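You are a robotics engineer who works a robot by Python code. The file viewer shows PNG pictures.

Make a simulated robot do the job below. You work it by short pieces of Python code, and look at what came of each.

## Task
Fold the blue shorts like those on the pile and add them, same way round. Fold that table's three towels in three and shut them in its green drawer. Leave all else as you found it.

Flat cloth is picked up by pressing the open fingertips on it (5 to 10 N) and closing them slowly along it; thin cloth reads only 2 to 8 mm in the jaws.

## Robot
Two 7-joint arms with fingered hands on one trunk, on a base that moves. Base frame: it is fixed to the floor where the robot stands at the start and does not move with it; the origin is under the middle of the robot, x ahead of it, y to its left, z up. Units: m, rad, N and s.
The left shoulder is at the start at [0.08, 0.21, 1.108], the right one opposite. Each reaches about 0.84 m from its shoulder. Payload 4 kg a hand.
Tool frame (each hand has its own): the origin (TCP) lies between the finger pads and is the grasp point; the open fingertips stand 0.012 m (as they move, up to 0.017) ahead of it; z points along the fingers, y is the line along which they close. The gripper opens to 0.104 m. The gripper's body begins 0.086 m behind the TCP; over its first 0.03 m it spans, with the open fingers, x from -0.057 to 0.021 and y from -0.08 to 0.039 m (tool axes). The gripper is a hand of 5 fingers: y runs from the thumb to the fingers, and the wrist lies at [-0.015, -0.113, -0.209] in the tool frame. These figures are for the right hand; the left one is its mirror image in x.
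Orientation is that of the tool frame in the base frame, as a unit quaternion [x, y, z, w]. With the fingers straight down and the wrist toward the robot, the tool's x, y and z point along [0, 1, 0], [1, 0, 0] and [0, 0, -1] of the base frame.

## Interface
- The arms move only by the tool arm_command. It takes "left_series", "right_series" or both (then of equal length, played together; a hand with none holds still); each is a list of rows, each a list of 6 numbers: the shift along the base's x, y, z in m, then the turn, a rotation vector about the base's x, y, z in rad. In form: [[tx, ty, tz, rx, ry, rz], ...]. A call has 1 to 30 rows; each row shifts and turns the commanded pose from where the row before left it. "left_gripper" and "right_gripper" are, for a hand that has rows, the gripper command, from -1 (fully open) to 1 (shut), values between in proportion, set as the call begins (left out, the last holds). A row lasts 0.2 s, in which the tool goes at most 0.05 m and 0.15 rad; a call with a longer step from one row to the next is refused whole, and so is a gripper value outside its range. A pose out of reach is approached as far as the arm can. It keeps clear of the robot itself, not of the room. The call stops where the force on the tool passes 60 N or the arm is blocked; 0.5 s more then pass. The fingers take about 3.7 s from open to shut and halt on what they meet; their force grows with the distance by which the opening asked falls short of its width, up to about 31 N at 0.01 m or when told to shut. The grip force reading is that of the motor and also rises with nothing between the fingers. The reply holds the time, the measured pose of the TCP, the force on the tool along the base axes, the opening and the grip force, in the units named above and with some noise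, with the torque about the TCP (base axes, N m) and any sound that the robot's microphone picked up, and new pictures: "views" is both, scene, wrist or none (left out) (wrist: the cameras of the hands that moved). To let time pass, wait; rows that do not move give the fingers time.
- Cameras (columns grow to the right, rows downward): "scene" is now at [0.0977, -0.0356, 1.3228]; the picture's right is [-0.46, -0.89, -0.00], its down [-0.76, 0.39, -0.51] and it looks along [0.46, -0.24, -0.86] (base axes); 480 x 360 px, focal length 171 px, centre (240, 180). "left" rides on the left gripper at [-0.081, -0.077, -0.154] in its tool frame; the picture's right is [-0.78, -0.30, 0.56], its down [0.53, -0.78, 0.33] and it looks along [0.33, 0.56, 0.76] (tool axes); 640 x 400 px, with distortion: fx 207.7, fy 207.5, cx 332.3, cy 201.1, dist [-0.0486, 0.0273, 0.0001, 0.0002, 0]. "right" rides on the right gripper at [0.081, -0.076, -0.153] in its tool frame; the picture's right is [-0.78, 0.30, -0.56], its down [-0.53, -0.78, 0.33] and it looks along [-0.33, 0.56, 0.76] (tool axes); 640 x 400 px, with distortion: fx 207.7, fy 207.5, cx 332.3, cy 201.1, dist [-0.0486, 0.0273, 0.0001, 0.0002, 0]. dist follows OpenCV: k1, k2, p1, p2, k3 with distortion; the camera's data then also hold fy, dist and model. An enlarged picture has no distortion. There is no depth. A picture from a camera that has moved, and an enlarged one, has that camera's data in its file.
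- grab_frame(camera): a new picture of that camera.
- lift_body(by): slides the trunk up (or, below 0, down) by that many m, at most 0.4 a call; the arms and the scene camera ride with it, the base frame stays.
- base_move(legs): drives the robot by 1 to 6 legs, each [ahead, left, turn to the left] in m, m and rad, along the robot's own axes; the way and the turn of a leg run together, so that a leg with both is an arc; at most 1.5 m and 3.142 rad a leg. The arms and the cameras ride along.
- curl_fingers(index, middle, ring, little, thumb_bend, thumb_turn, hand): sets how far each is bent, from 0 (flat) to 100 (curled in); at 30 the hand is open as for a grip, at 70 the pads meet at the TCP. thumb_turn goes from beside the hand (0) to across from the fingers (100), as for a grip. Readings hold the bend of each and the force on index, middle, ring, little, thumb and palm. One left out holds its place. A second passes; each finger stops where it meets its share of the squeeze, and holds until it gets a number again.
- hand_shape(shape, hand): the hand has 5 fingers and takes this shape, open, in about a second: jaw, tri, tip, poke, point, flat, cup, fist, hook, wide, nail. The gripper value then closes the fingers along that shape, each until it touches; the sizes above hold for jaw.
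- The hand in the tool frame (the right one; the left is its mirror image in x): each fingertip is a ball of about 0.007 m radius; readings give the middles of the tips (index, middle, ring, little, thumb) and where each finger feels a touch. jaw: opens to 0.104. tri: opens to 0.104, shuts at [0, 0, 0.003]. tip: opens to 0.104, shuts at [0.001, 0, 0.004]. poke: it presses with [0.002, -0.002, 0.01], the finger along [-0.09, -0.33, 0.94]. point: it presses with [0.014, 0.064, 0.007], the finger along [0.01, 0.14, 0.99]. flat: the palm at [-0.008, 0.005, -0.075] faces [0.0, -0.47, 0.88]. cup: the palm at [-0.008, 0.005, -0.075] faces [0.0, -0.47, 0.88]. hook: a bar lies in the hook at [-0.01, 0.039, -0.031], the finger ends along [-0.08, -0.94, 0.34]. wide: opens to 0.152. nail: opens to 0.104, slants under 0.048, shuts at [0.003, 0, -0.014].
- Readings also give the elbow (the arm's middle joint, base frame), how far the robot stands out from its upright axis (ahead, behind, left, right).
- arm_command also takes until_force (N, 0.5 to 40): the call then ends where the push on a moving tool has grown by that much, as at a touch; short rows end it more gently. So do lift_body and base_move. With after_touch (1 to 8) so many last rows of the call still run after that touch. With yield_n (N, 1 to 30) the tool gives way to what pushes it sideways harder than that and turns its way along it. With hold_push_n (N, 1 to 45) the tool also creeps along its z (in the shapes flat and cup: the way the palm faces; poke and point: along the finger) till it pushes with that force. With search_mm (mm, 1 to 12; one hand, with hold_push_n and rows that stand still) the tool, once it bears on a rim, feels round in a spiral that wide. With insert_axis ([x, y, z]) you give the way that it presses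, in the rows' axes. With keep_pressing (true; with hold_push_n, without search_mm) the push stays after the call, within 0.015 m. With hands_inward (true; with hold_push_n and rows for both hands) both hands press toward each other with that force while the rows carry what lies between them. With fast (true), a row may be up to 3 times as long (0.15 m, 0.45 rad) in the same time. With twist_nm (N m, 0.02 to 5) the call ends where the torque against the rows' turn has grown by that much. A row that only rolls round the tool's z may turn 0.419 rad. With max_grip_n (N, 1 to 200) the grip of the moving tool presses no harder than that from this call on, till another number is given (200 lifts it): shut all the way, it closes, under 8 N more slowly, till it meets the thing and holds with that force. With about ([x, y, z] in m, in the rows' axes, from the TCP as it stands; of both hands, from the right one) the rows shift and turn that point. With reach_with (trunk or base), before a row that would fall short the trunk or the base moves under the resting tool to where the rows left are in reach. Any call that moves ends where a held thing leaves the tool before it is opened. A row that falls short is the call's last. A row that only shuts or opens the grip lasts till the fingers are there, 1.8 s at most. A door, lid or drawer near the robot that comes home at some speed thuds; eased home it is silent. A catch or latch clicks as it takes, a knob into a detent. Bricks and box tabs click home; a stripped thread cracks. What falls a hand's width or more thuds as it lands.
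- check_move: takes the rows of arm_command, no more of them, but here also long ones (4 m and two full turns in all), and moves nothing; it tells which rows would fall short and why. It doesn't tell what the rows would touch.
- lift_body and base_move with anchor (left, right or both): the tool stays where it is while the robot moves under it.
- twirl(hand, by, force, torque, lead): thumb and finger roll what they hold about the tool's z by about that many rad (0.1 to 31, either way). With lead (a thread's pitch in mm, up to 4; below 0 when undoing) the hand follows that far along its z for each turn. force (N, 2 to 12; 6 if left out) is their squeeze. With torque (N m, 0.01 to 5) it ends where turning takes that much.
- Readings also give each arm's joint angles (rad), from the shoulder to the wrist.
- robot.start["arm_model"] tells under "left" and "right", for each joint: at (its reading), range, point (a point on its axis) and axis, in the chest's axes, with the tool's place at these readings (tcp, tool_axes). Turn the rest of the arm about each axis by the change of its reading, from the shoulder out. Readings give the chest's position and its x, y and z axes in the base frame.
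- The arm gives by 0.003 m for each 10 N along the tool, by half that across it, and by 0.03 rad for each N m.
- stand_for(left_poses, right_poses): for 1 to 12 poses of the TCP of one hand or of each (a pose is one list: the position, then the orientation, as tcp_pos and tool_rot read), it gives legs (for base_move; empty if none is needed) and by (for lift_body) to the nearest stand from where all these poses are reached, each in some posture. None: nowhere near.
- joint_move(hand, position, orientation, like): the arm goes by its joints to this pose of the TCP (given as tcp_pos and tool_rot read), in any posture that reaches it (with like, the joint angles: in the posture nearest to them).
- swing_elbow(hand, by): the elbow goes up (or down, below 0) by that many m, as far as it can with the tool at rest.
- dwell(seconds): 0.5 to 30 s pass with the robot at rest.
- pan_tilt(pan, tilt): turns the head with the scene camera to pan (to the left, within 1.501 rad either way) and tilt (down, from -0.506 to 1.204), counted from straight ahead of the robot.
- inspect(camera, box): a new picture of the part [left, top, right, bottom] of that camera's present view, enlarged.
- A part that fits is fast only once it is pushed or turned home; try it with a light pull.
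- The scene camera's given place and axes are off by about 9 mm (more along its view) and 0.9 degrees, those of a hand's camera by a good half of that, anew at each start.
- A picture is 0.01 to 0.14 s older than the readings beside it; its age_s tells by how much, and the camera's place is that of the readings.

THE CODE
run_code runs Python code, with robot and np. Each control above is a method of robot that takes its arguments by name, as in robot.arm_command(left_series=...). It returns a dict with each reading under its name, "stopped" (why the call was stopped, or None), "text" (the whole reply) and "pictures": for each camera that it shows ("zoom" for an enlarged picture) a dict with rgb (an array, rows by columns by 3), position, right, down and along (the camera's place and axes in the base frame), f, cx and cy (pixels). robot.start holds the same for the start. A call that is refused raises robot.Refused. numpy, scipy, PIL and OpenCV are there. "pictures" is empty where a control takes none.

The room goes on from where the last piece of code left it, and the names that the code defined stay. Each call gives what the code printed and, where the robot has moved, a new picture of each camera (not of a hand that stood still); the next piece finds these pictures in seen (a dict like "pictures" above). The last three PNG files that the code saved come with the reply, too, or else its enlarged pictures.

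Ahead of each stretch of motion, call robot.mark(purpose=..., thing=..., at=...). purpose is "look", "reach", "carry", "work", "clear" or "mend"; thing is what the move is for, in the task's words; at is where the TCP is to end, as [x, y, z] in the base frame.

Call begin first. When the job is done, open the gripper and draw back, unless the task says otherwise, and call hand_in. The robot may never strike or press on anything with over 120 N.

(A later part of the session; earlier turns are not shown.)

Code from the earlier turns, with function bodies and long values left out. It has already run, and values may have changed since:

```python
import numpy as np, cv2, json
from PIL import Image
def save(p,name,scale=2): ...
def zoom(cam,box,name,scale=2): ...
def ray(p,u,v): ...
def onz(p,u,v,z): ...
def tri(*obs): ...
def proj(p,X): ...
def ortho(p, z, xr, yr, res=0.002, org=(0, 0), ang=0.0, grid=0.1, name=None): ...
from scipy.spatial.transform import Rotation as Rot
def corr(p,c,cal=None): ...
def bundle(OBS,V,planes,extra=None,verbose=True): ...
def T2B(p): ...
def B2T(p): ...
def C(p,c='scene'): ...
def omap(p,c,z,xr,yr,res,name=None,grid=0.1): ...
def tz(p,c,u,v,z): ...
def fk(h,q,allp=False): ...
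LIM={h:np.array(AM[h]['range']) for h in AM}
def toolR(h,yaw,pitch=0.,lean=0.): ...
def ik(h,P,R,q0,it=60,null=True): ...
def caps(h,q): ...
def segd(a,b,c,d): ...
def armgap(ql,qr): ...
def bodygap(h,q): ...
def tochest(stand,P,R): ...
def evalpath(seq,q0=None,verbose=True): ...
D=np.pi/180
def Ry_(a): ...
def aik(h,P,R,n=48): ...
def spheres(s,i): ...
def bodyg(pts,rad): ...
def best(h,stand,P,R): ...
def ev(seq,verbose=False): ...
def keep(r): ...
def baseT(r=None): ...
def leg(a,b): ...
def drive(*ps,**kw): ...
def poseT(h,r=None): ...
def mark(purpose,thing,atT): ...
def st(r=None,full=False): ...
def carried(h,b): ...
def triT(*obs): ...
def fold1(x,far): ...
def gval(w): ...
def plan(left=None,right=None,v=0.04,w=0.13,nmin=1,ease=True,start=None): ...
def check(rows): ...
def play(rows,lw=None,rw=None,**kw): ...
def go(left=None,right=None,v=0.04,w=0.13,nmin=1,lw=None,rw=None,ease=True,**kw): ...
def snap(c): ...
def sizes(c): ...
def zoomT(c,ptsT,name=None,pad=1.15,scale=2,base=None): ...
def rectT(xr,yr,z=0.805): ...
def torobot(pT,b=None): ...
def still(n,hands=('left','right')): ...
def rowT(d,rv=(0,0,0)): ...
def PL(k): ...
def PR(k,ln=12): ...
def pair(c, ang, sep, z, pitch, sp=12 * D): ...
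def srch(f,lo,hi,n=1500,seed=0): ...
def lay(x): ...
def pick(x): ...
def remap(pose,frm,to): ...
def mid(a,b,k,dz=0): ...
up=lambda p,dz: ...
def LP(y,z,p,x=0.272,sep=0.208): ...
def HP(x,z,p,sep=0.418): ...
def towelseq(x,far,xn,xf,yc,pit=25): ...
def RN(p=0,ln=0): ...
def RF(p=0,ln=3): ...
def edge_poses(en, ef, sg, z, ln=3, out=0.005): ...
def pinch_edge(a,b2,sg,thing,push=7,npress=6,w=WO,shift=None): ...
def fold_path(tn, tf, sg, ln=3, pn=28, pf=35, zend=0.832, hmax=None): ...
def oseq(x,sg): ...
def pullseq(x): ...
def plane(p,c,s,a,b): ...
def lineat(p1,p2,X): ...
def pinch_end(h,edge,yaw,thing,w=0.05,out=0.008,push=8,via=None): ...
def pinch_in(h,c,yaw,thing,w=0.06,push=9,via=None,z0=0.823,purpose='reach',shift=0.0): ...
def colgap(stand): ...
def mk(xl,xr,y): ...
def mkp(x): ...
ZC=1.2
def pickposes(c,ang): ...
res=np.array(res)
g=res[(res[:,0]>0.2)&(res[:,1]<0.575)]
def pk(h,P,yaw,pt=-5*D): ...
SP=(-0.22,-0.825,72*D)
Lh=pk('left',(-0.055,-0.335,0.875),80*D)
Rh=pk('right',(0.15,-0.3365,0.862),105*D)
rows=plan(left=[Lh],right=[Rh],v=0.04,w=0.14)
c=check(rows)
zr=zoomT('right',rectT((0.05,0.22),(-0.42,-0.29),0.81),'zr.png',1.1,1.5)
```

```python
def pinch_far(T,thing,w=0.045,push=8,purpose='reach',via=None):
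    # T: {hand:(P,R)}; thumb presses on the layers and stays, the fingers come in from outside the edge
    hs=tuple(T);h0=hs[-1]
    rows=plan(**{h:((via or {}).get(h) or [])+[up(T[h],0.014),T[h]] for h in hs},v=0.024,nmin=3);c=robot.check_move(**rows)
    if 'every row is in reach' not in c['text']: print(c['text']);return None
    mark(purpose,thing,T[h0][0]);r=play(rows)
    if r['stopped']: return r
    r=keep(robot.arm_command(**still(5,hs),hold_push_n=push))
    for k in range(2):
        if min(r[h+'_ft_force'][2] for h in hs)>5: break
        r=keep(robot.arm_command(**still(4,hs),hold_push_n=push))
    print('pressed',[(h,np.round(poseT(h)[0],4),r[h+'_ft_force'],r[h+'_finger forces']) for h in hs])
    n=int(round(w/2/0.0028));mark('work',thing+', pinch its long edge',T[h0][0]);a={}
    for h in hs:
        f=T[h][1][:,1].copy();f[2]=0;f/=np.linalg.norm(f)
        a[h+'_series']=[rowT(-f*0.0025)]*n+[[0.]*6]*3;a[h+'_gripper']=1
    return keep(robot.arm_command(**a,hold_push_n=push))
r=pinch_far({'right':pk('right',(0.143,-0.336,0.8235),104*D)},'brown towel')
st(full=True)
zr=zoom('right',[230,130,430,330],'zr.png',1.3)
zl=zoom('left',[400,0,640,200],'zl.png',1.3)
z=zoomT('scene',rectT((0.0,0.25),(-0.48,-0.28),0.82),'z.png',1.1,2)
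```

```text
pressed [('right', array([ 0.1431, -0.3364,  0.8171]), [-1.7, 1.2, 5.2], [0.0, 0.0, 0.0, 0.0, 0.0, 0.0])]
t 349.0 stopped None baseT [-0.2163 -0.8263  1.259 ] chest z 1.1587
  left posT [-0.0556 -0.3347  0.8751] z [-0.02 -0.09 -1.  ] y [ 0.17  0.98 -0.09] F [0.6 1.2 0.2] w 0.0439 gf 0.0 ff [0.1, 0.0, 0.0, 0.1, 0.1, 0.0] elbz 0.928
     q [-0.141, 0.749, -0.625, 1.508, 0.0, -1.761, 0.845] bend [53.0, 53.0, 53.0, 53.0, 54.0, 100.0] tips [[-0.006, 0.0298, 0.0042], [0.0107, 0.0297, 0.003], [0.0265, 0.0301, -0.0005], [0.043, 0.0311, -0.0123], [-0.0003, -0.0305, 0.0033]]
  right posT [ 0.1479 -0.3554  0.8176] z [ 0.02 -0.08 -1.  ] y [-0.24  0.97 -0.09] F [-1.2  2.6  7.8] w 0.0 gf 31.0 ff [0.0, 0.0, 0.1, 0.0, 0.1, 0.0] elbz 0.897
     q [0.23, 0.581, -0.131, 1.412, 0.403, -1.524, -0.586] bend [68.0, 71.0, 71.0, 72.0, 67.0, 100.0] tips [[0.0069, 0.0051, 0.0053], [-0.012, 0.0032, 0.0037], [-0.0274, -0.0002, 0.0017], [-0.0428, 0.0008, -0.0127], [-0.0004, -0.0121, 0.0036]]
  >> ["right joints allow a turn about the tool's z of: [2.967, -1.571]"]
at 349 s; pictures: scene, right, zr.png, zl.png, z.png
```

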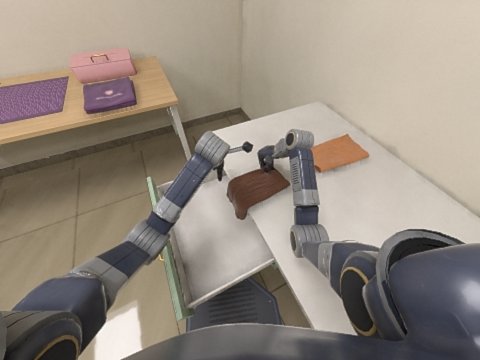

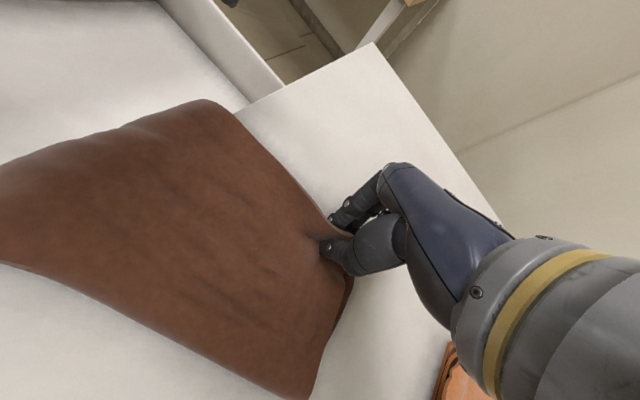

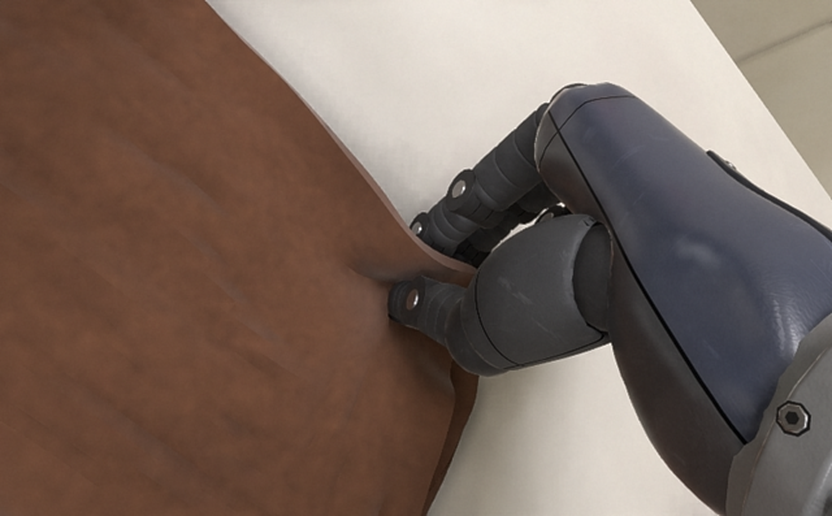

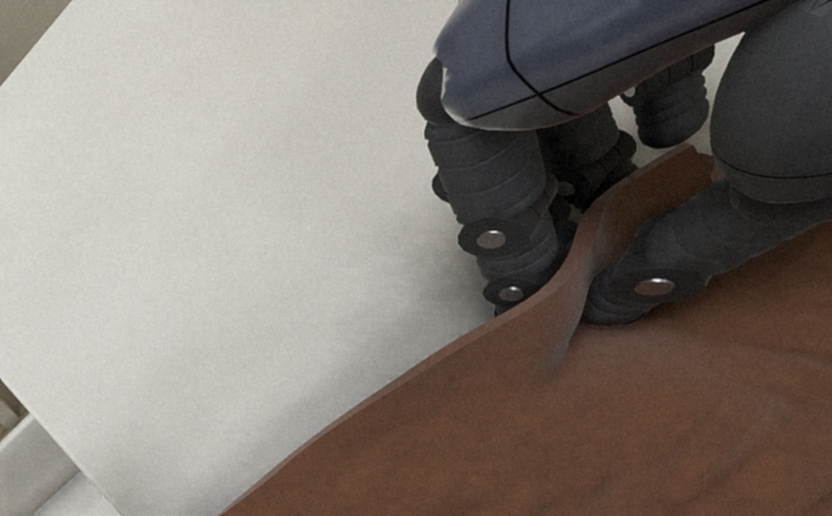

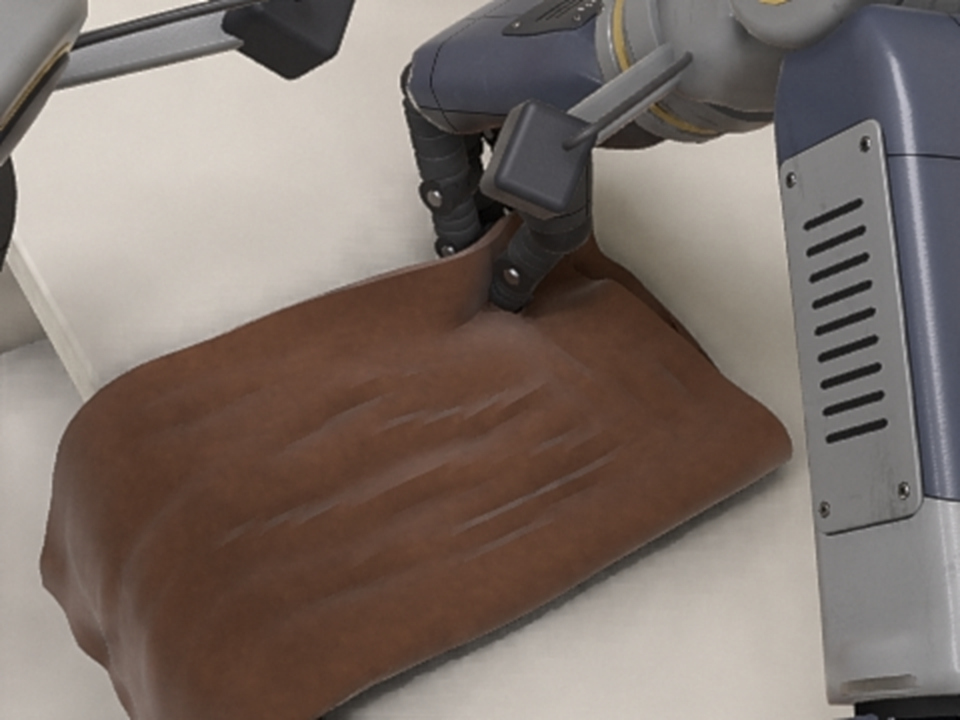

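```python
zr=zoom('right',[300,200,400,300],'zr.png',1.6)
zl=zoom('left',[520,30,630,130],'zl.png',1.6)
z=zoomT('scene',rectT((0.11,0.21),(-0.40,-0.32),0.82),'z.png',1.1,2)
```

```text
at 349 s; pictures: zr.png, zl.png, z.png
```

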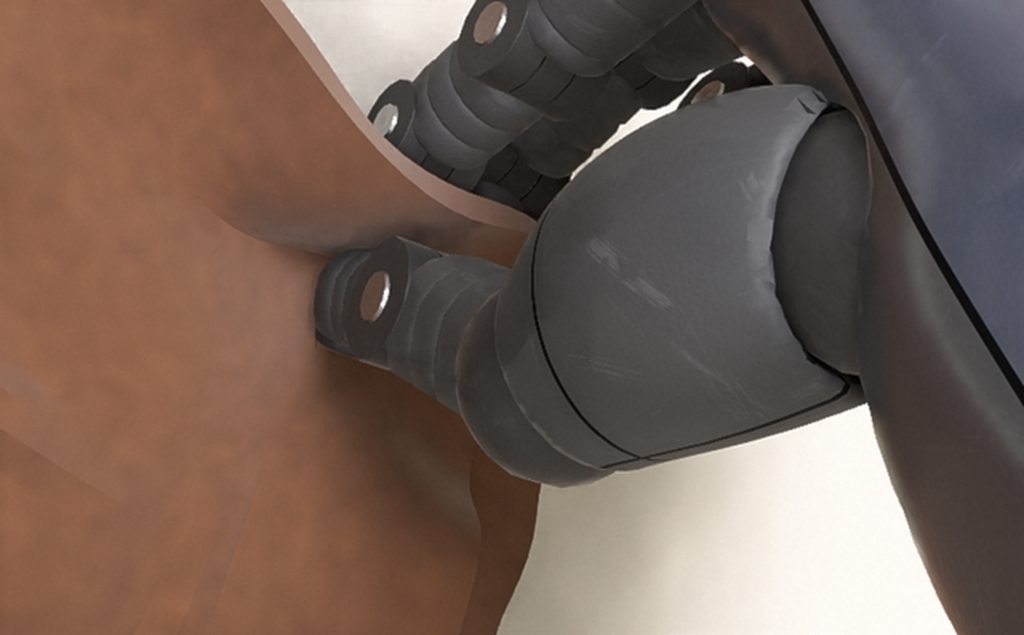

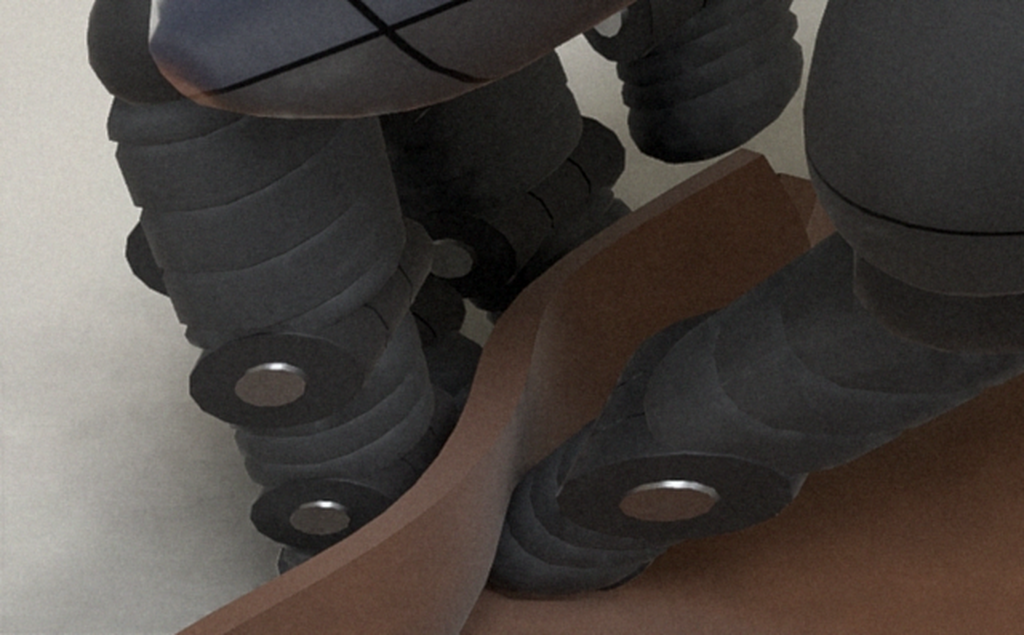

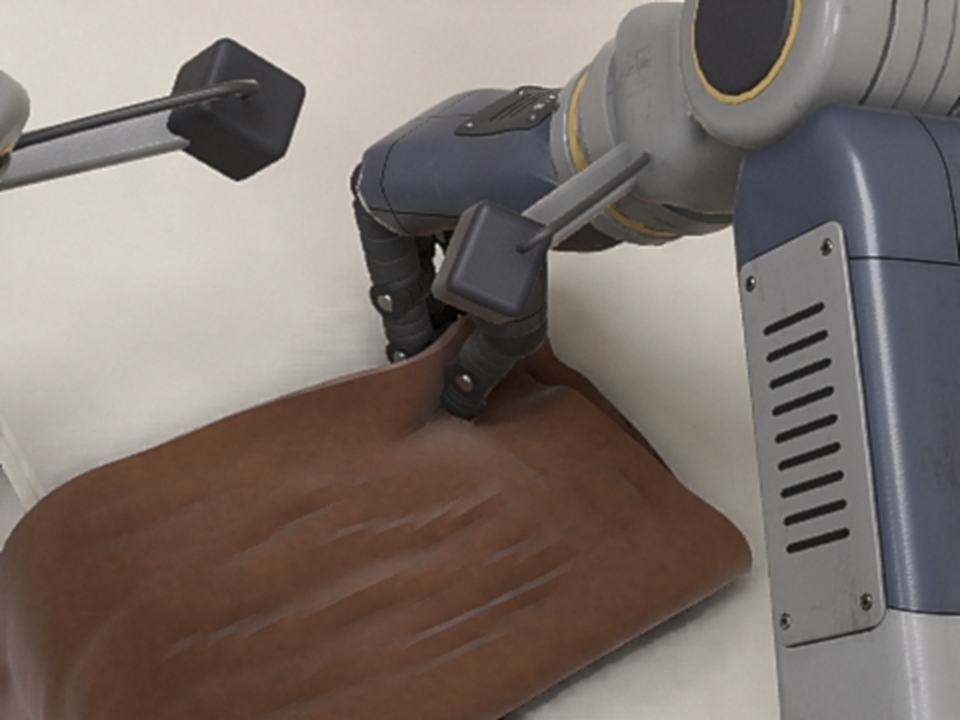

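```python
p0,R0=poseT('right');R=toolR('right',104*D,0)
P=np.array([0.252,-0.315,0.84])
mark('mend','brown towel, draw it back onto the table',P)
r=go(right=[(p0+[0.008,0.004,0.014],R0),(p0+[0.045,0.02,0.022],R),(P,R)],v=0.014)
st(full=True)
zr=zoom('right',[230,130,430,330],'zr.png',1.3)
zl=zoomT('left',rectT((0.1,0.32),(-0.45,-0.27),0.82),'zl.png',1.1,1.5)
z=zoomT('scene',rectT((0.0,0.32),(-0.48,-0.26),0.82),'z.png',1.1,2)
```

```text
t 352.4 stopped None baseT [-0.2163 -0.8263  1.259 ] chest z 1.1587
  left posT [-0.055  -0.3346  0.875 ] z [-0.02 -0.09 -1.  ] y [ 0.17  0.98 -0.09] F [0.6 1.2 0.2] w 0.0439 gf 0.1 ff [0.0, 0.0, 0.1, 0.0, 0.0, 0.0] elbz 0.928
     q [-0.141, 0.747, -0.625, 1.51, 0.0, -1.763, 0.845] bend [53.0, 53.0, 53.0, 53.0, 54.0, 100.0] tips [[-0.006, 0.0298, 0.0042], [0.0107, 0.0297, 0.003], [0.0265, 0.0301, -0.0005], [0.043, 0.0311, -0.0123], [-0.0003, -0.0305, 0.0033]]
  right posT [ 0.2514 -0.3163  0.8366] z [ 0. -0. -1.] y [-0.24  0.97 -0.  ] F [-1.6  0.2  0.3] w 0.0 gf 31.2 ff [0.0, 0.0, 0.0, 0.0, 0.0, 0.0] elbz 0.94
     q [0.349, 0.822, -0.054, 1.051, 0.515, -1.428, -0.812] bend [67.0, 71.0, 72.0, 72.0, 68.0, 100.0] tips [[0.0069, 0.0051, 0.0053], [-0.0114, 0.0015, 0.005], [-0.0274, -0.0002, 0.0017], [-0.0428, 0.0008, -0.0127], [0.0, -0.0123, 0.0033]]
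  >> ["right joints allow a turn about the tool's z of: [2.443, -0.873]"]
at 352 s; pictures: scene, right, zr.png, zl.png, z.png
```

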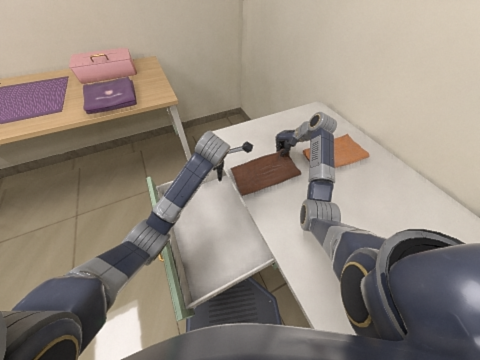

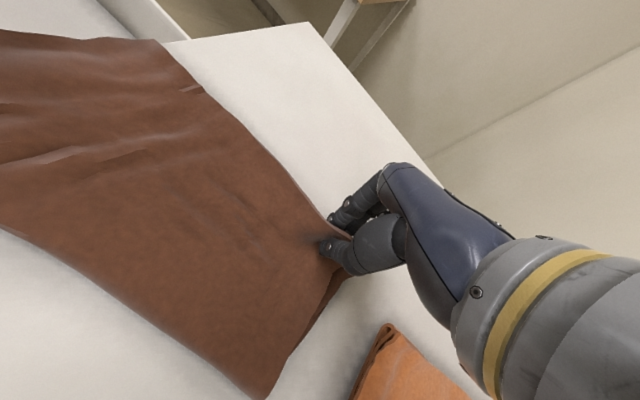

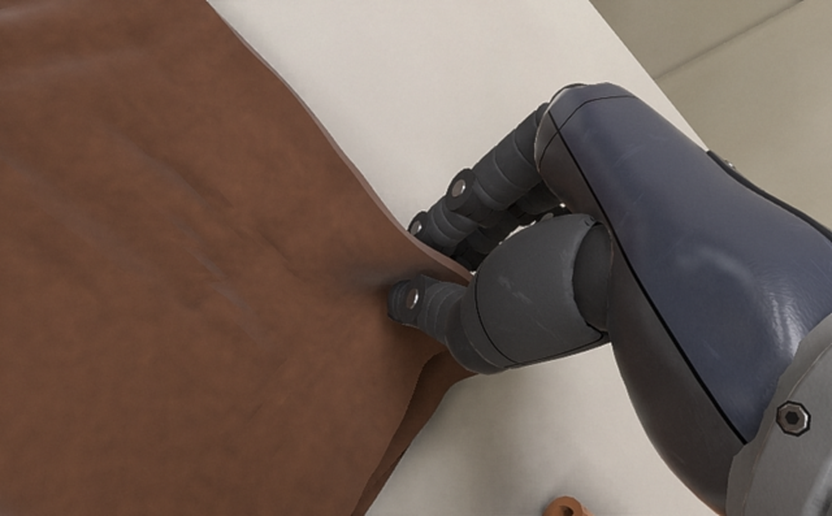

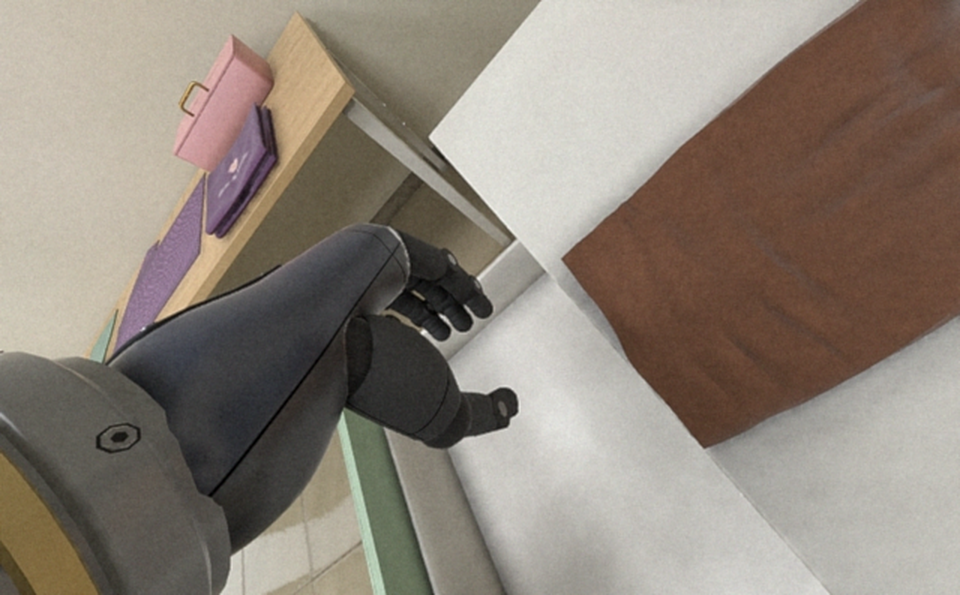

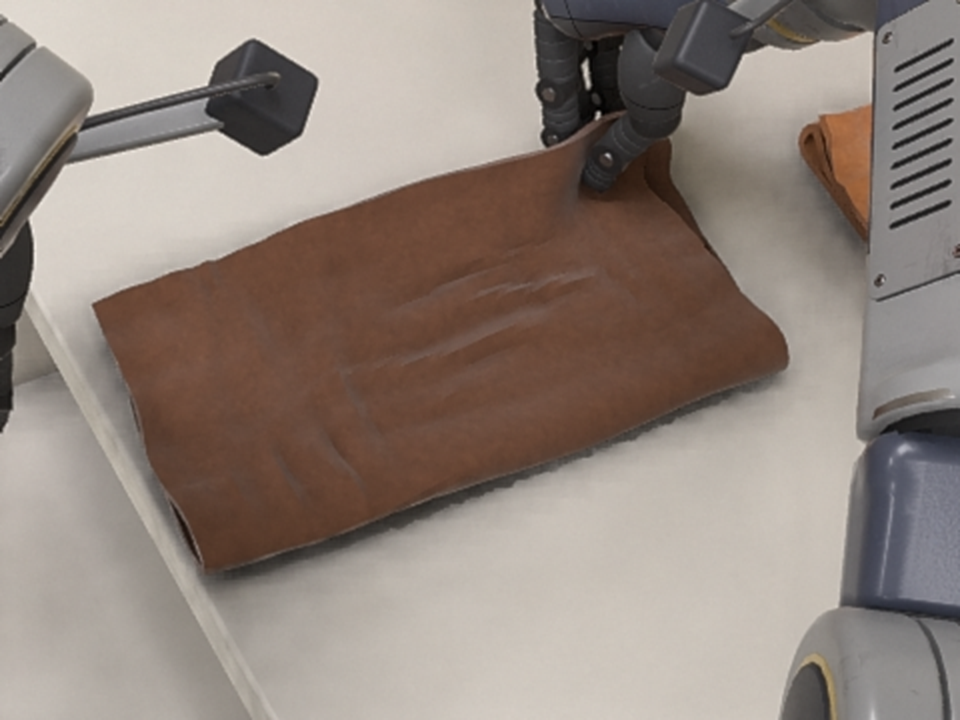

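```python
zs=zoomT('scene',rectT((0.2,0.32),(-0.46,-0.27),0.82),None,1.1,2)
zr=zoomT('right',rectT((0.2,0.32),(-0.46,-0.27),0.82),None,1.1,2)
omap(zs,'scene',0.811,(0.18,0.36),(-0.48,-0.25),0.0004,'o1.png',0.02)
omap(zr,'right',0.811,(0.18,0.36),(-0.48,-0.25),0.0004,'o2.png',0.02)
a=Image.open('o1.png');b=Image.open('o2.png');c=Image.new('RGB',(a.width*2,a.height));c.paste(a,(0,0));c.paste(b,(a.width,0));c.save('o12.png')
zl=snap('left');omap(zl,'left',0.814,(-0.03,0.2),(-0.48,-0.25),0.0004,'o3.png',0.02)
zs=zoomT('scene',rectT((-0.03,0.2),(-0.48,-0.27),0.82),None,1.1,2);omap(zs,'scene',0.814,(-0.03,0.2),(-0.48,-0.25),0.0004,'o4.png',0.02)
a=Image.open('o3.png');b=Image.open('o4.png');c=Image.new('RGB',(a.width*2,a.height));c.paste(a,(0,0));c.paste(b,(a.width,0));c.save('o34.png')
import os
for f in ('o1','o2','o3','o4'): os.remove(f+'.png')
```

```text
at 352 s; pictures: o12.png, o34.png
```

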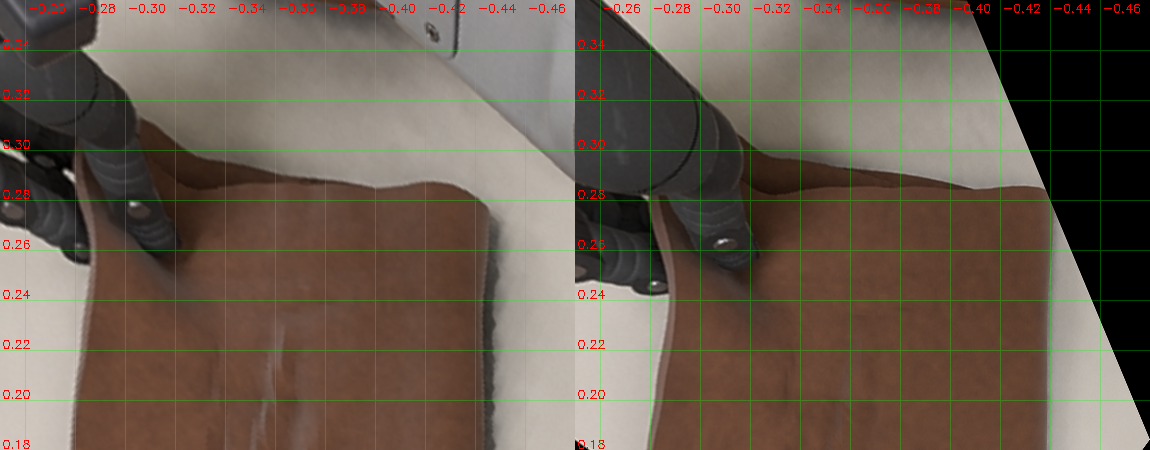

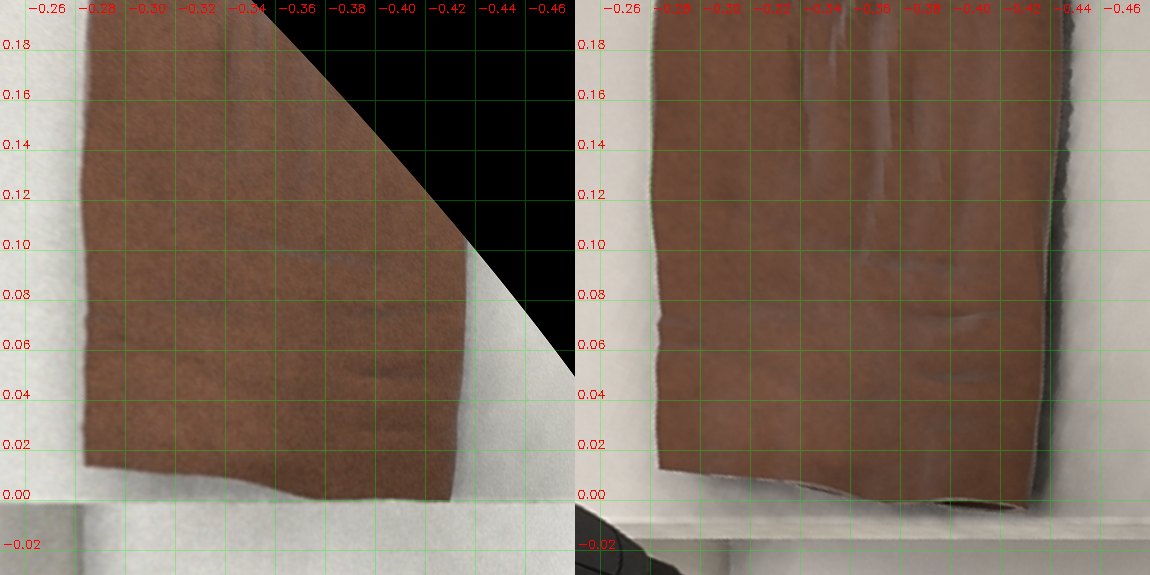

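```python
T={'left':pk('left',(0.052,-0.2975,0.8235),78*D)}
mark('reach','brown towel',T['left'][0])
r=go(left=[((0.02,-0.305,0.868),T['left'][1]),up(T['left'],0.032)],lw=0.05,v=0.03)
r=pinch_far(T,'brown towel',w=0.05)
st(full=True)
zl=zoom('left',[270,160,410,300],'zl.png',1.3)
zr=zoomT('right',rectT((0.0,0.12),(-0.36,-0.28),0.82),'zr.png',1.1,1.5)
z=zoomT('scene',rectT((0.0,0.32),(-0.48,-0.26),0.82),'z.png',1.1,2)
```

```text
pressed [('left', array([ 0.0517, -0.298 ,  0.8156]), [0.1, 1.7, 6.8], [0.0, 0.1, 0.1, 0.0, 0.0, 0.0])]
t 360.0 stopped None baseT [-0.2163 -0.8264  1.259 ] chest z 1.1587
  left posT [ 0.0478 -0.3204  0.8178] z [-0.01 -0.09 -1.  ] y [ 0.21  0.97 -0.09] F [1.7 1.7 8.7] w 0.0 gf 30.9 ff [0.1, 0.0, 0.1, 0.0, 0.1, 0.0] elbz 0.9569
     q [-0.38, 0.892, -0.595, 1.004, 0.002, -1.45, 0.97] bend [69.0, 70.0, 71.0, 72.0, 67.0, 100.0] tips [[-0.0057, 0.006, 0.0049], [0.0102, 0.005, 0.0041], [0.0272, 0.0006, 0.0015], [0.0432, 0.0012, -0.012], [0.0, -0.0123, 0.0034]]
  right posT [ 0.2507 -0.3162  0.837 ] z [-0. -0. -1.] y [-0.24  0.97 -0.  ] F [-2.6 -0.2  0.2] w 0.0 gf 30.8 ff [0.0, 0.0, 0.1, 0.0, 0.1, 0.0] elbz 0.94
     q [0.347, 0.824, -0.054, 1.047, 0.515, -1.428, -0.812] bend [67.0, 71.0, 72.0, 72.0, 68.0, 100.0] tips [[0.0069, 0.0051, 0.0053], [-0.0114, 0.0015, 0.005], [-0.0274, -0.0002, 0.0017], [-0.0428, 0.0008, -0.0127], [0.0, -0.0123, 0.0033]]
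  >> ["left joints allow a turn about the tool's z of: [1.92, -0.873]"]
at 360 s; pictures: scene, left, zl.png, zr.png, z.png
```

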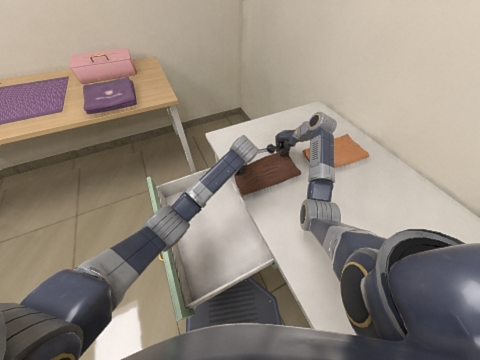

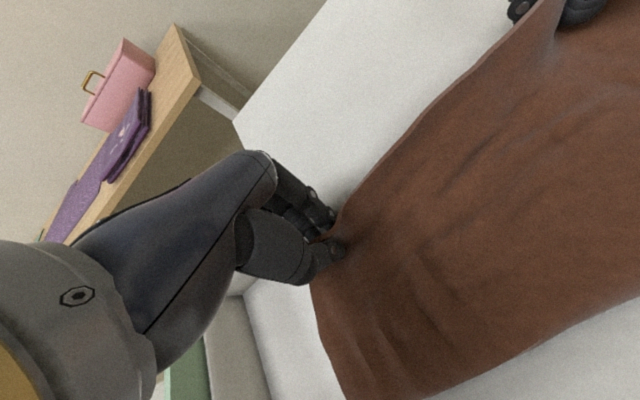

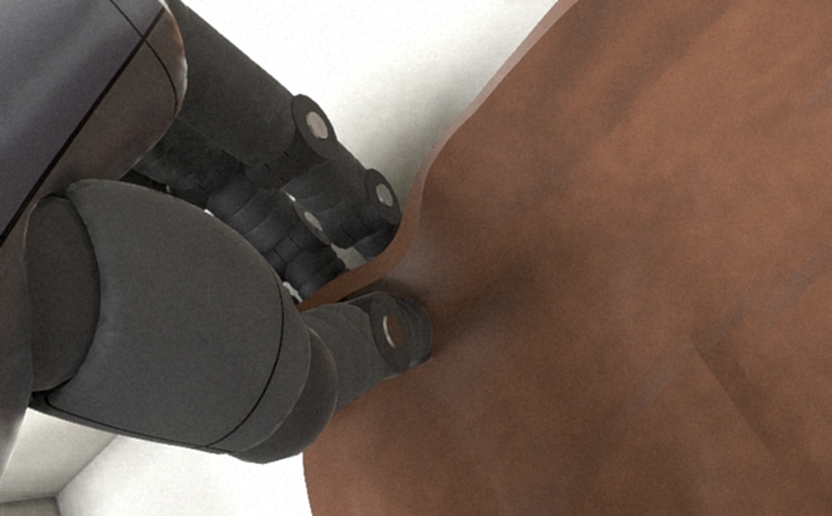

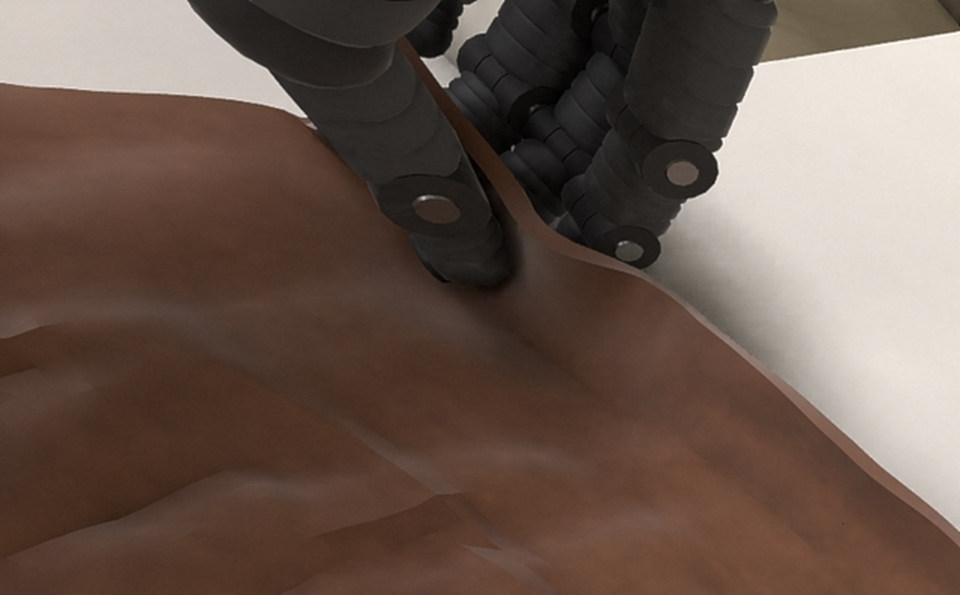

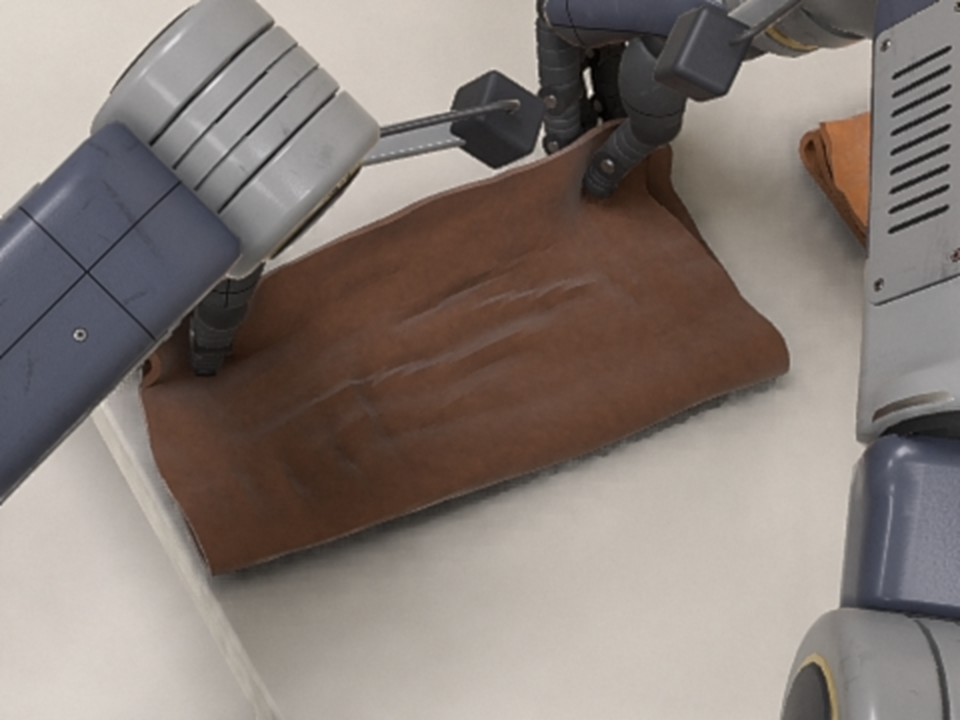

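```python
z=zoomT('scene',rectT((0.0,0.06),(-0.37,-0.30),0.815),'z.png',1.0,2)
z2=zoomT('scene',rectT((0.24,0.30),(-0.37,-0.30),0.825),'z2.png',1.0,2)
zl=zoomT('left',rectT((0.2,0.29),(-0.35,-0.28),0.83),'zl.png',1.0,1.5)
```

```text
at 360 s; pictures: z.png, z2.png, zl.png
```

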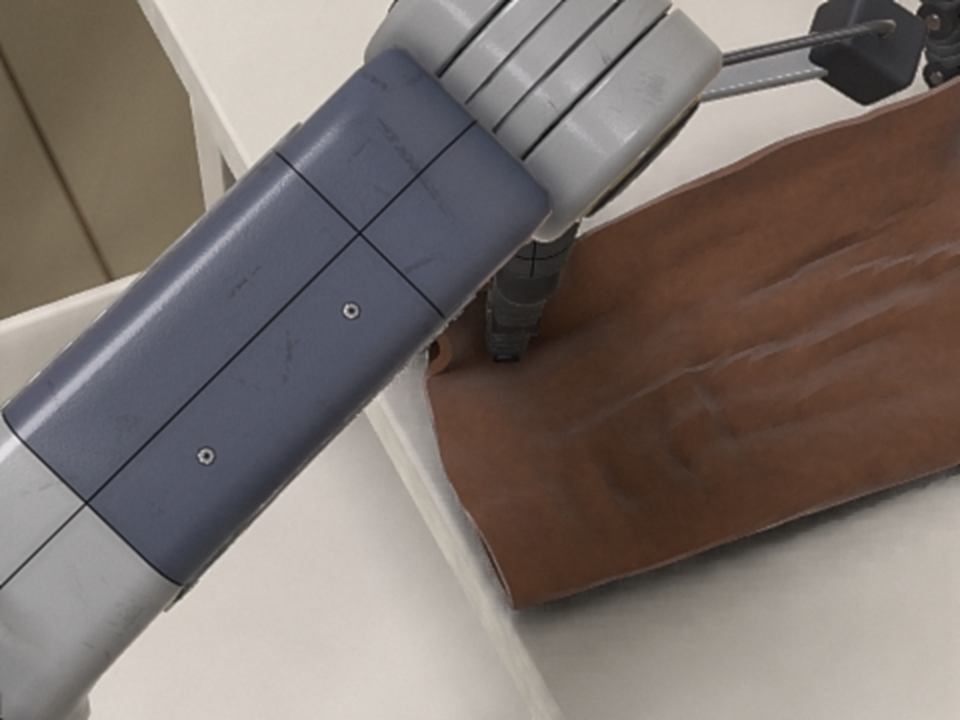

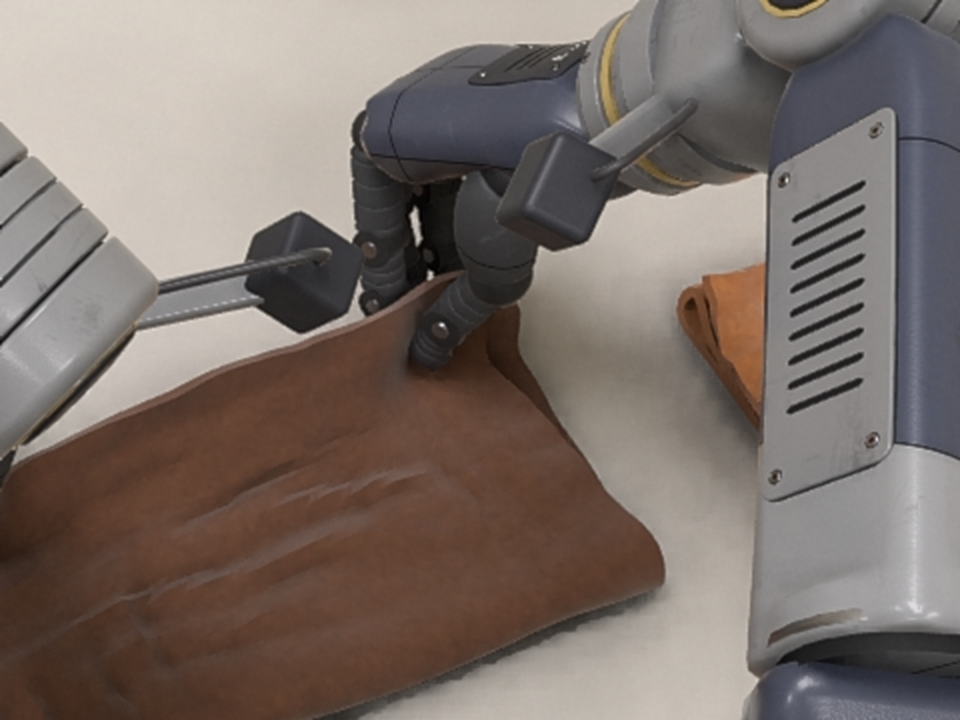

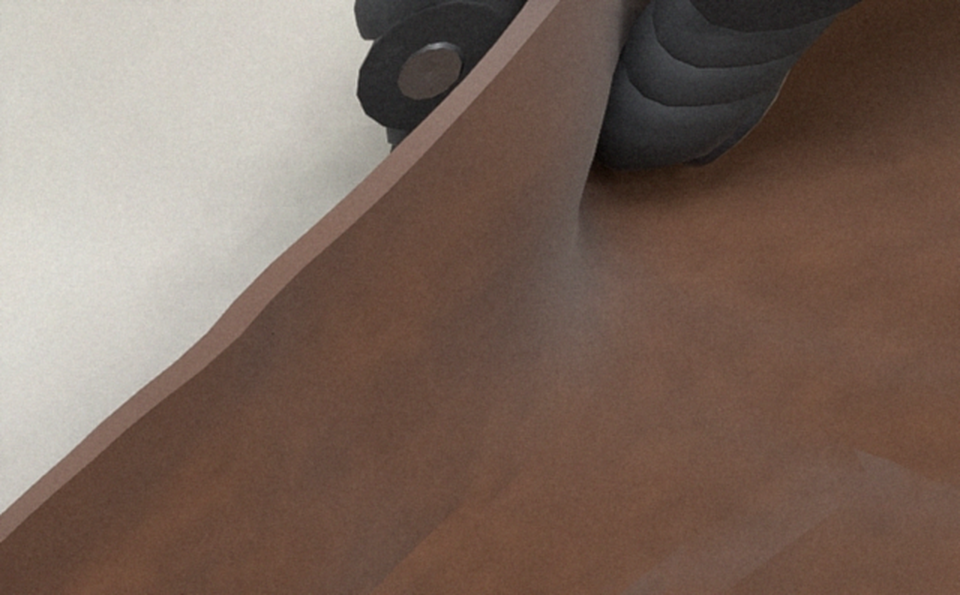

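```python
PL=np.array([0.048,-0.335,0.885]);PR=np.array([0.2507,-0.333,0.885])
mark('carry','brown towel',PL)
r=go(left=[(PL,toolR('left',78*D,0))],right=[(PR,None)],v=0.016)
st()
z=zoomT('scene',rectT((0.0,0.32),(-0.48,-0.26),0.84),'z.png',1.1,2)
```

```text
t 361.9 stopped None baseT [-0.2163 -0.8263  1.259 ] chest z 1.1587
  left posT [ 0.0477 -0.3349  0.8804] z [-0.01 -0.01 -1.  ] y [ 0.21  0.98 -0.01] F [ 1.   2.5 -1.3] w 0.0 gf 31.1 ff [0.0, 0.0, 0.1, 0.1, 0.0, 0.0] elbz 0.965
  right posT [ 0.2515 -0.3323  0.8851] z [-0. -0. -1.] y [-0.24  0.97 -0.  ] F [-1.9  1.6 -1.8] w 0.0 gf 31.2 ff [0.0, 0.1, 0.1, 0.0, 0.1, 0.0] elbz 0.947
  >> ["left joints allow a turn about the tool's z of: [2.269, -1.047]", "right joints allow a turn about the tool's z of: [2.793, -1.047]"]
at 363 s; pictures: scene, right, left, z.png
```

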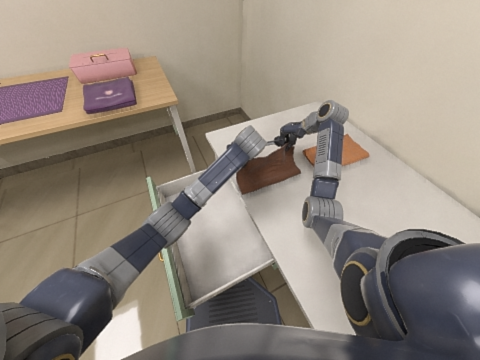

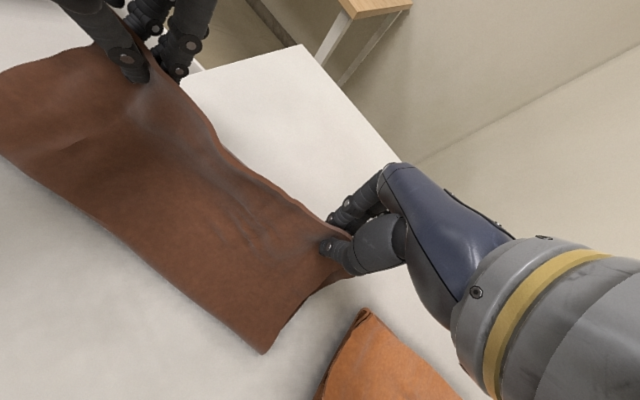

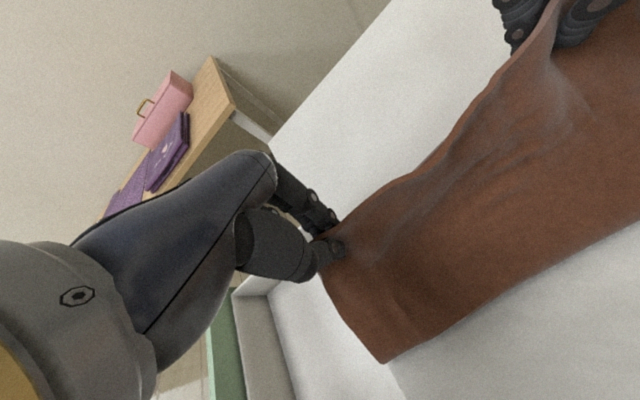

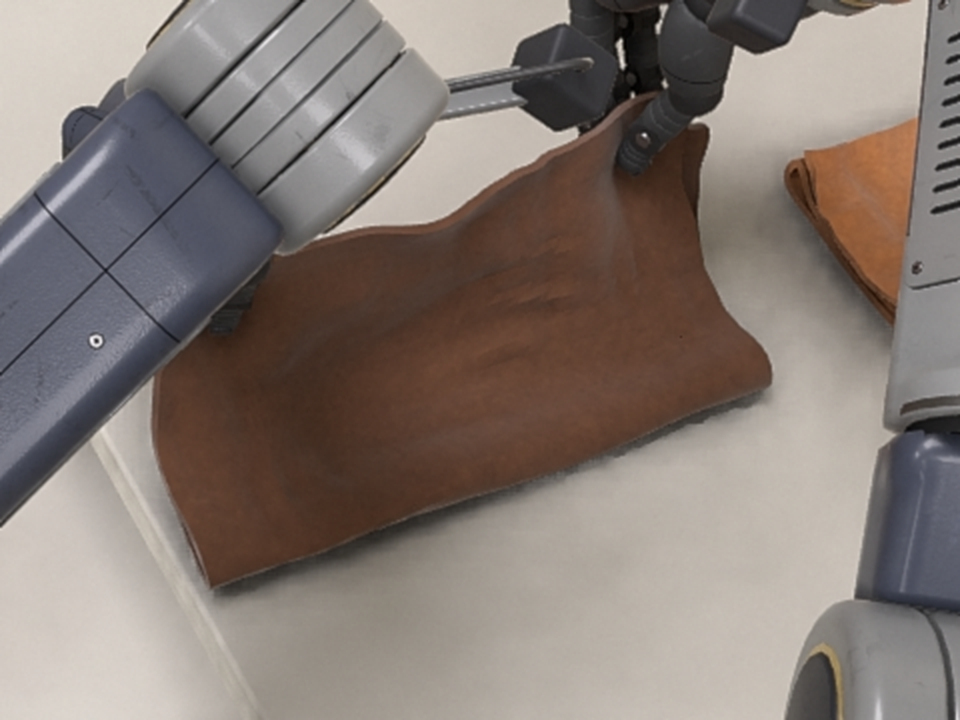

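```python
z=zoomT('scene',rectT((0.0,0.06),(-0.40,-0.30),0.83),None,1.0,2)
from PIL import ImageDraw
im=Image.fromarray(np.asarray(z['rgb']).astype(np.uint8)).resize((z['rgb'].shape[1]*2,z['rgb'].shape[0]*2),Image.LANCZOS);d=ImageDraw.Draw(im)
for y in (-0.30,-0.32,-0.34,-0.36,-0.38):
    u,v=proj(corr(z,'scene'),T2B(np.array([[0.012,y,0.808]])))[0]*2;d.ellipse([u-3,v-3,u+3,v+3],fill=(0,255,0))
im.save('z.png')
zl=zoom('left',[270,200,410,380],'zl.png',1.3)
```

```text
at 369 s; pictures: z.png, zl.png
```

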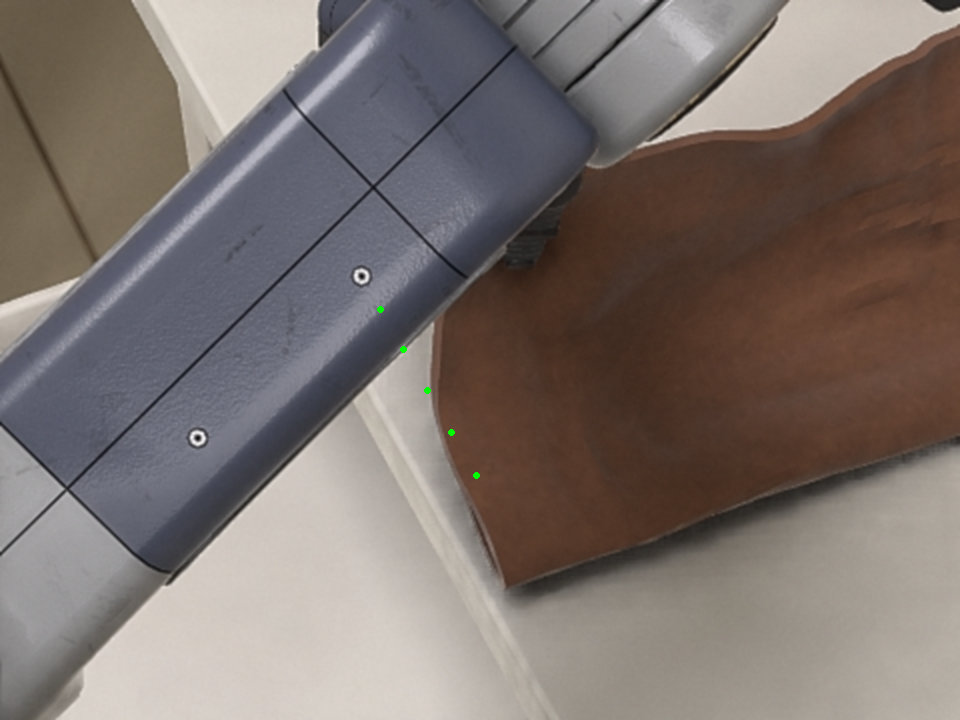

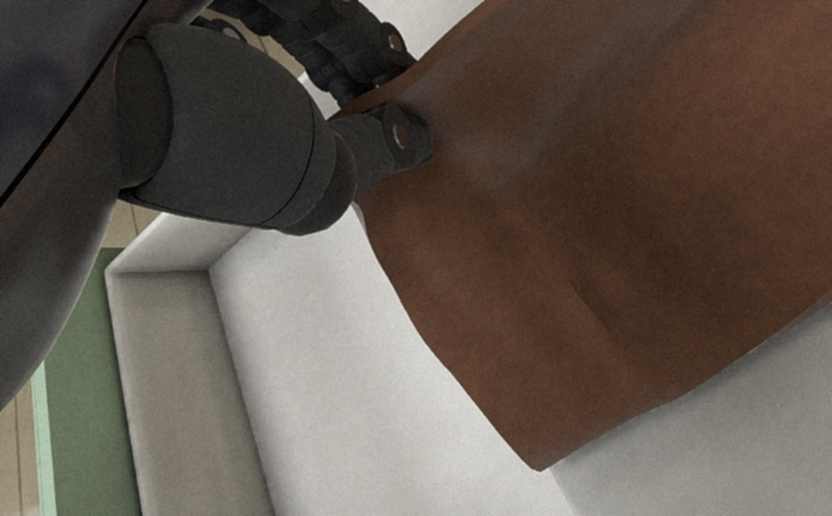

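```python
SQ=(-0.61,-0.55,15*D)
def PP(c,ang,z,pt=0.,sep=0.204): return pair(c,ang,sep,z,pt,13*D)
def lr(ps): return dict(left=[p[0] for p in ps],right=[p[1] for p in ps])
b0=baseT()
E=[remap(p,SQ,b0) for p in PP((-0.21,-0.417),0,0.90,12*D)]
print([np.round(e[0],3) for e in E])
ps=[PP((0.14,-0.36),90*D,0.945,5*D),PP((0.08,-0.385),83*D,0.965,12*D),PP((-0.04,-0.415),68*D,0.955,16*D),E]
rows=plan(**lr(ps),v=0.028,w=0.09);c=check(rows)
ev([((*b0,1.159),*p) for p in ps],True)
# path of column and towel in the drive
lg=leg(b0,np.array(SQ));print(lg)
def along(b0,lg,k):
    th=lg[2]*k
    Vm=np.array([[np.sin(th),-(1-np.cos(th))],[1-np.cos(th),np.sin(th)]])/lg[2] if abs(lg[2])>1e-6 else np.eye(2)*k
    d=Rot.from_euler('z',b0[2]).as_matrix()[:2,:2]@(Vm@np.array(lg[:2]));return np.array([b0[0]+d[0],b0[1]+d[1],b0[2]+th])
for k in np.linspace(0,1,6):
    s=along(b0,lg,k);print(np.round(s,3),round(colgap(s),3),[np.round(remap(e,b0,s)[0],3) for e in E])
```

```text
[array([-0.197, -0.363,  0.9  ]), array([-0.025, -0.473,  0.9  ])]
check: 15 rows; every row is in reach
left fingertips at the last pose, as now bent (base frame): [[0.196, -0.359, 0.897], [0.187, -0.344, 0.898], [0.172, -0.333, 0.902], [0.162, -0.322, 0.915], [0.178, -0.363, 0.895]]
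right fingertips at the last pose, as now bent (base frame): [[0.334, -0.487, 0.896], [0.348, -0.499, 0.896], [0.36, -0.509, 0.9], [0.372, -0.519, 0.915], [0.33, -0.505, 0.895]]
d0.440 m0.30 ph0.1 ez0.95 bg0.02 [-0.7  0.9 -0.1  1.4 -0.5 -1.7  0.7] | d0.430 m0.47 ph0.4 ez0.96 bg0.11 [ 0.7  0.9 -0.5  1.4  0.9 -1.5 -0.5] gap 0.030
d0.358 m0.31 ph0.0 ez0.91 bg0.02 [-0.7  0.7 -0.   1.7 -0.5 -1.7  0.4] | d0.331 m0.48 ph0.4 ez0.92 bg0.10 [ 0.8  0.7 -0.6  1.8  0.8 -1.5 -0.2] gap 0.030
d0.241 m0.38 ph0.5 ez0.90 bg0.08 [ 0.5  0.6 -1.   2.2  0.1 -1.6  0.5] | d0.202 m0.39 ph0.6 ez0.91 bg0.09 [ 0.9  0.6 -1.2  2.3  0.2 -1.6  0.5] gap 0.030
d0.248 m0.68 ph0.6 ez0.90 bg0.10 [ 1.1  0.5 -1.4  2.2  0.5 -1.3  0.1] | d0.224 m0.32 ph1.7 ez1.15 bg0.08 [ 0.4  1.5 -1.9  2.2  0.5 -1.7  1.9] gap 0.030
[-0.09885506854137817, 0.4916187120711337, -0.9972006122008508]
[-0.216 -0.826  1.259] 0.153 [array([-0.197, -0.363,  0.9  ]), array([-0.025, -0.473,  0.9  ])]
[-0.314 -0.805  1.06 ] 0.154 [array([-0.203, -0.355,  0.9  ]), array([-0.057, -0.497,  0.9  ])]
[-0.406 -0.765  0.86 ] 0.157 [array([-0.208, -0.345,  0.9  ]), array([-0.093, -0.514,  0.9  ])]
[-0.488 -0.707  0.661] 0.179 [array([-0.211, -0.336,  0.9  ]), array([-0.131, -0.524,  0.9  ])]
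[-0.557 -0.635  0.461] 0.221 [array([-0.211, -0.325,  0.9  ]), array([-0.171, -0.525,  0.9  ])]
[-0.61  -0.55   0.262] 0.289 [array([-0.21 , -0.315,  0.9  ]), array([-0.21 , -0.519,  0.9  ])]
at 373 s; pictures: scene
```

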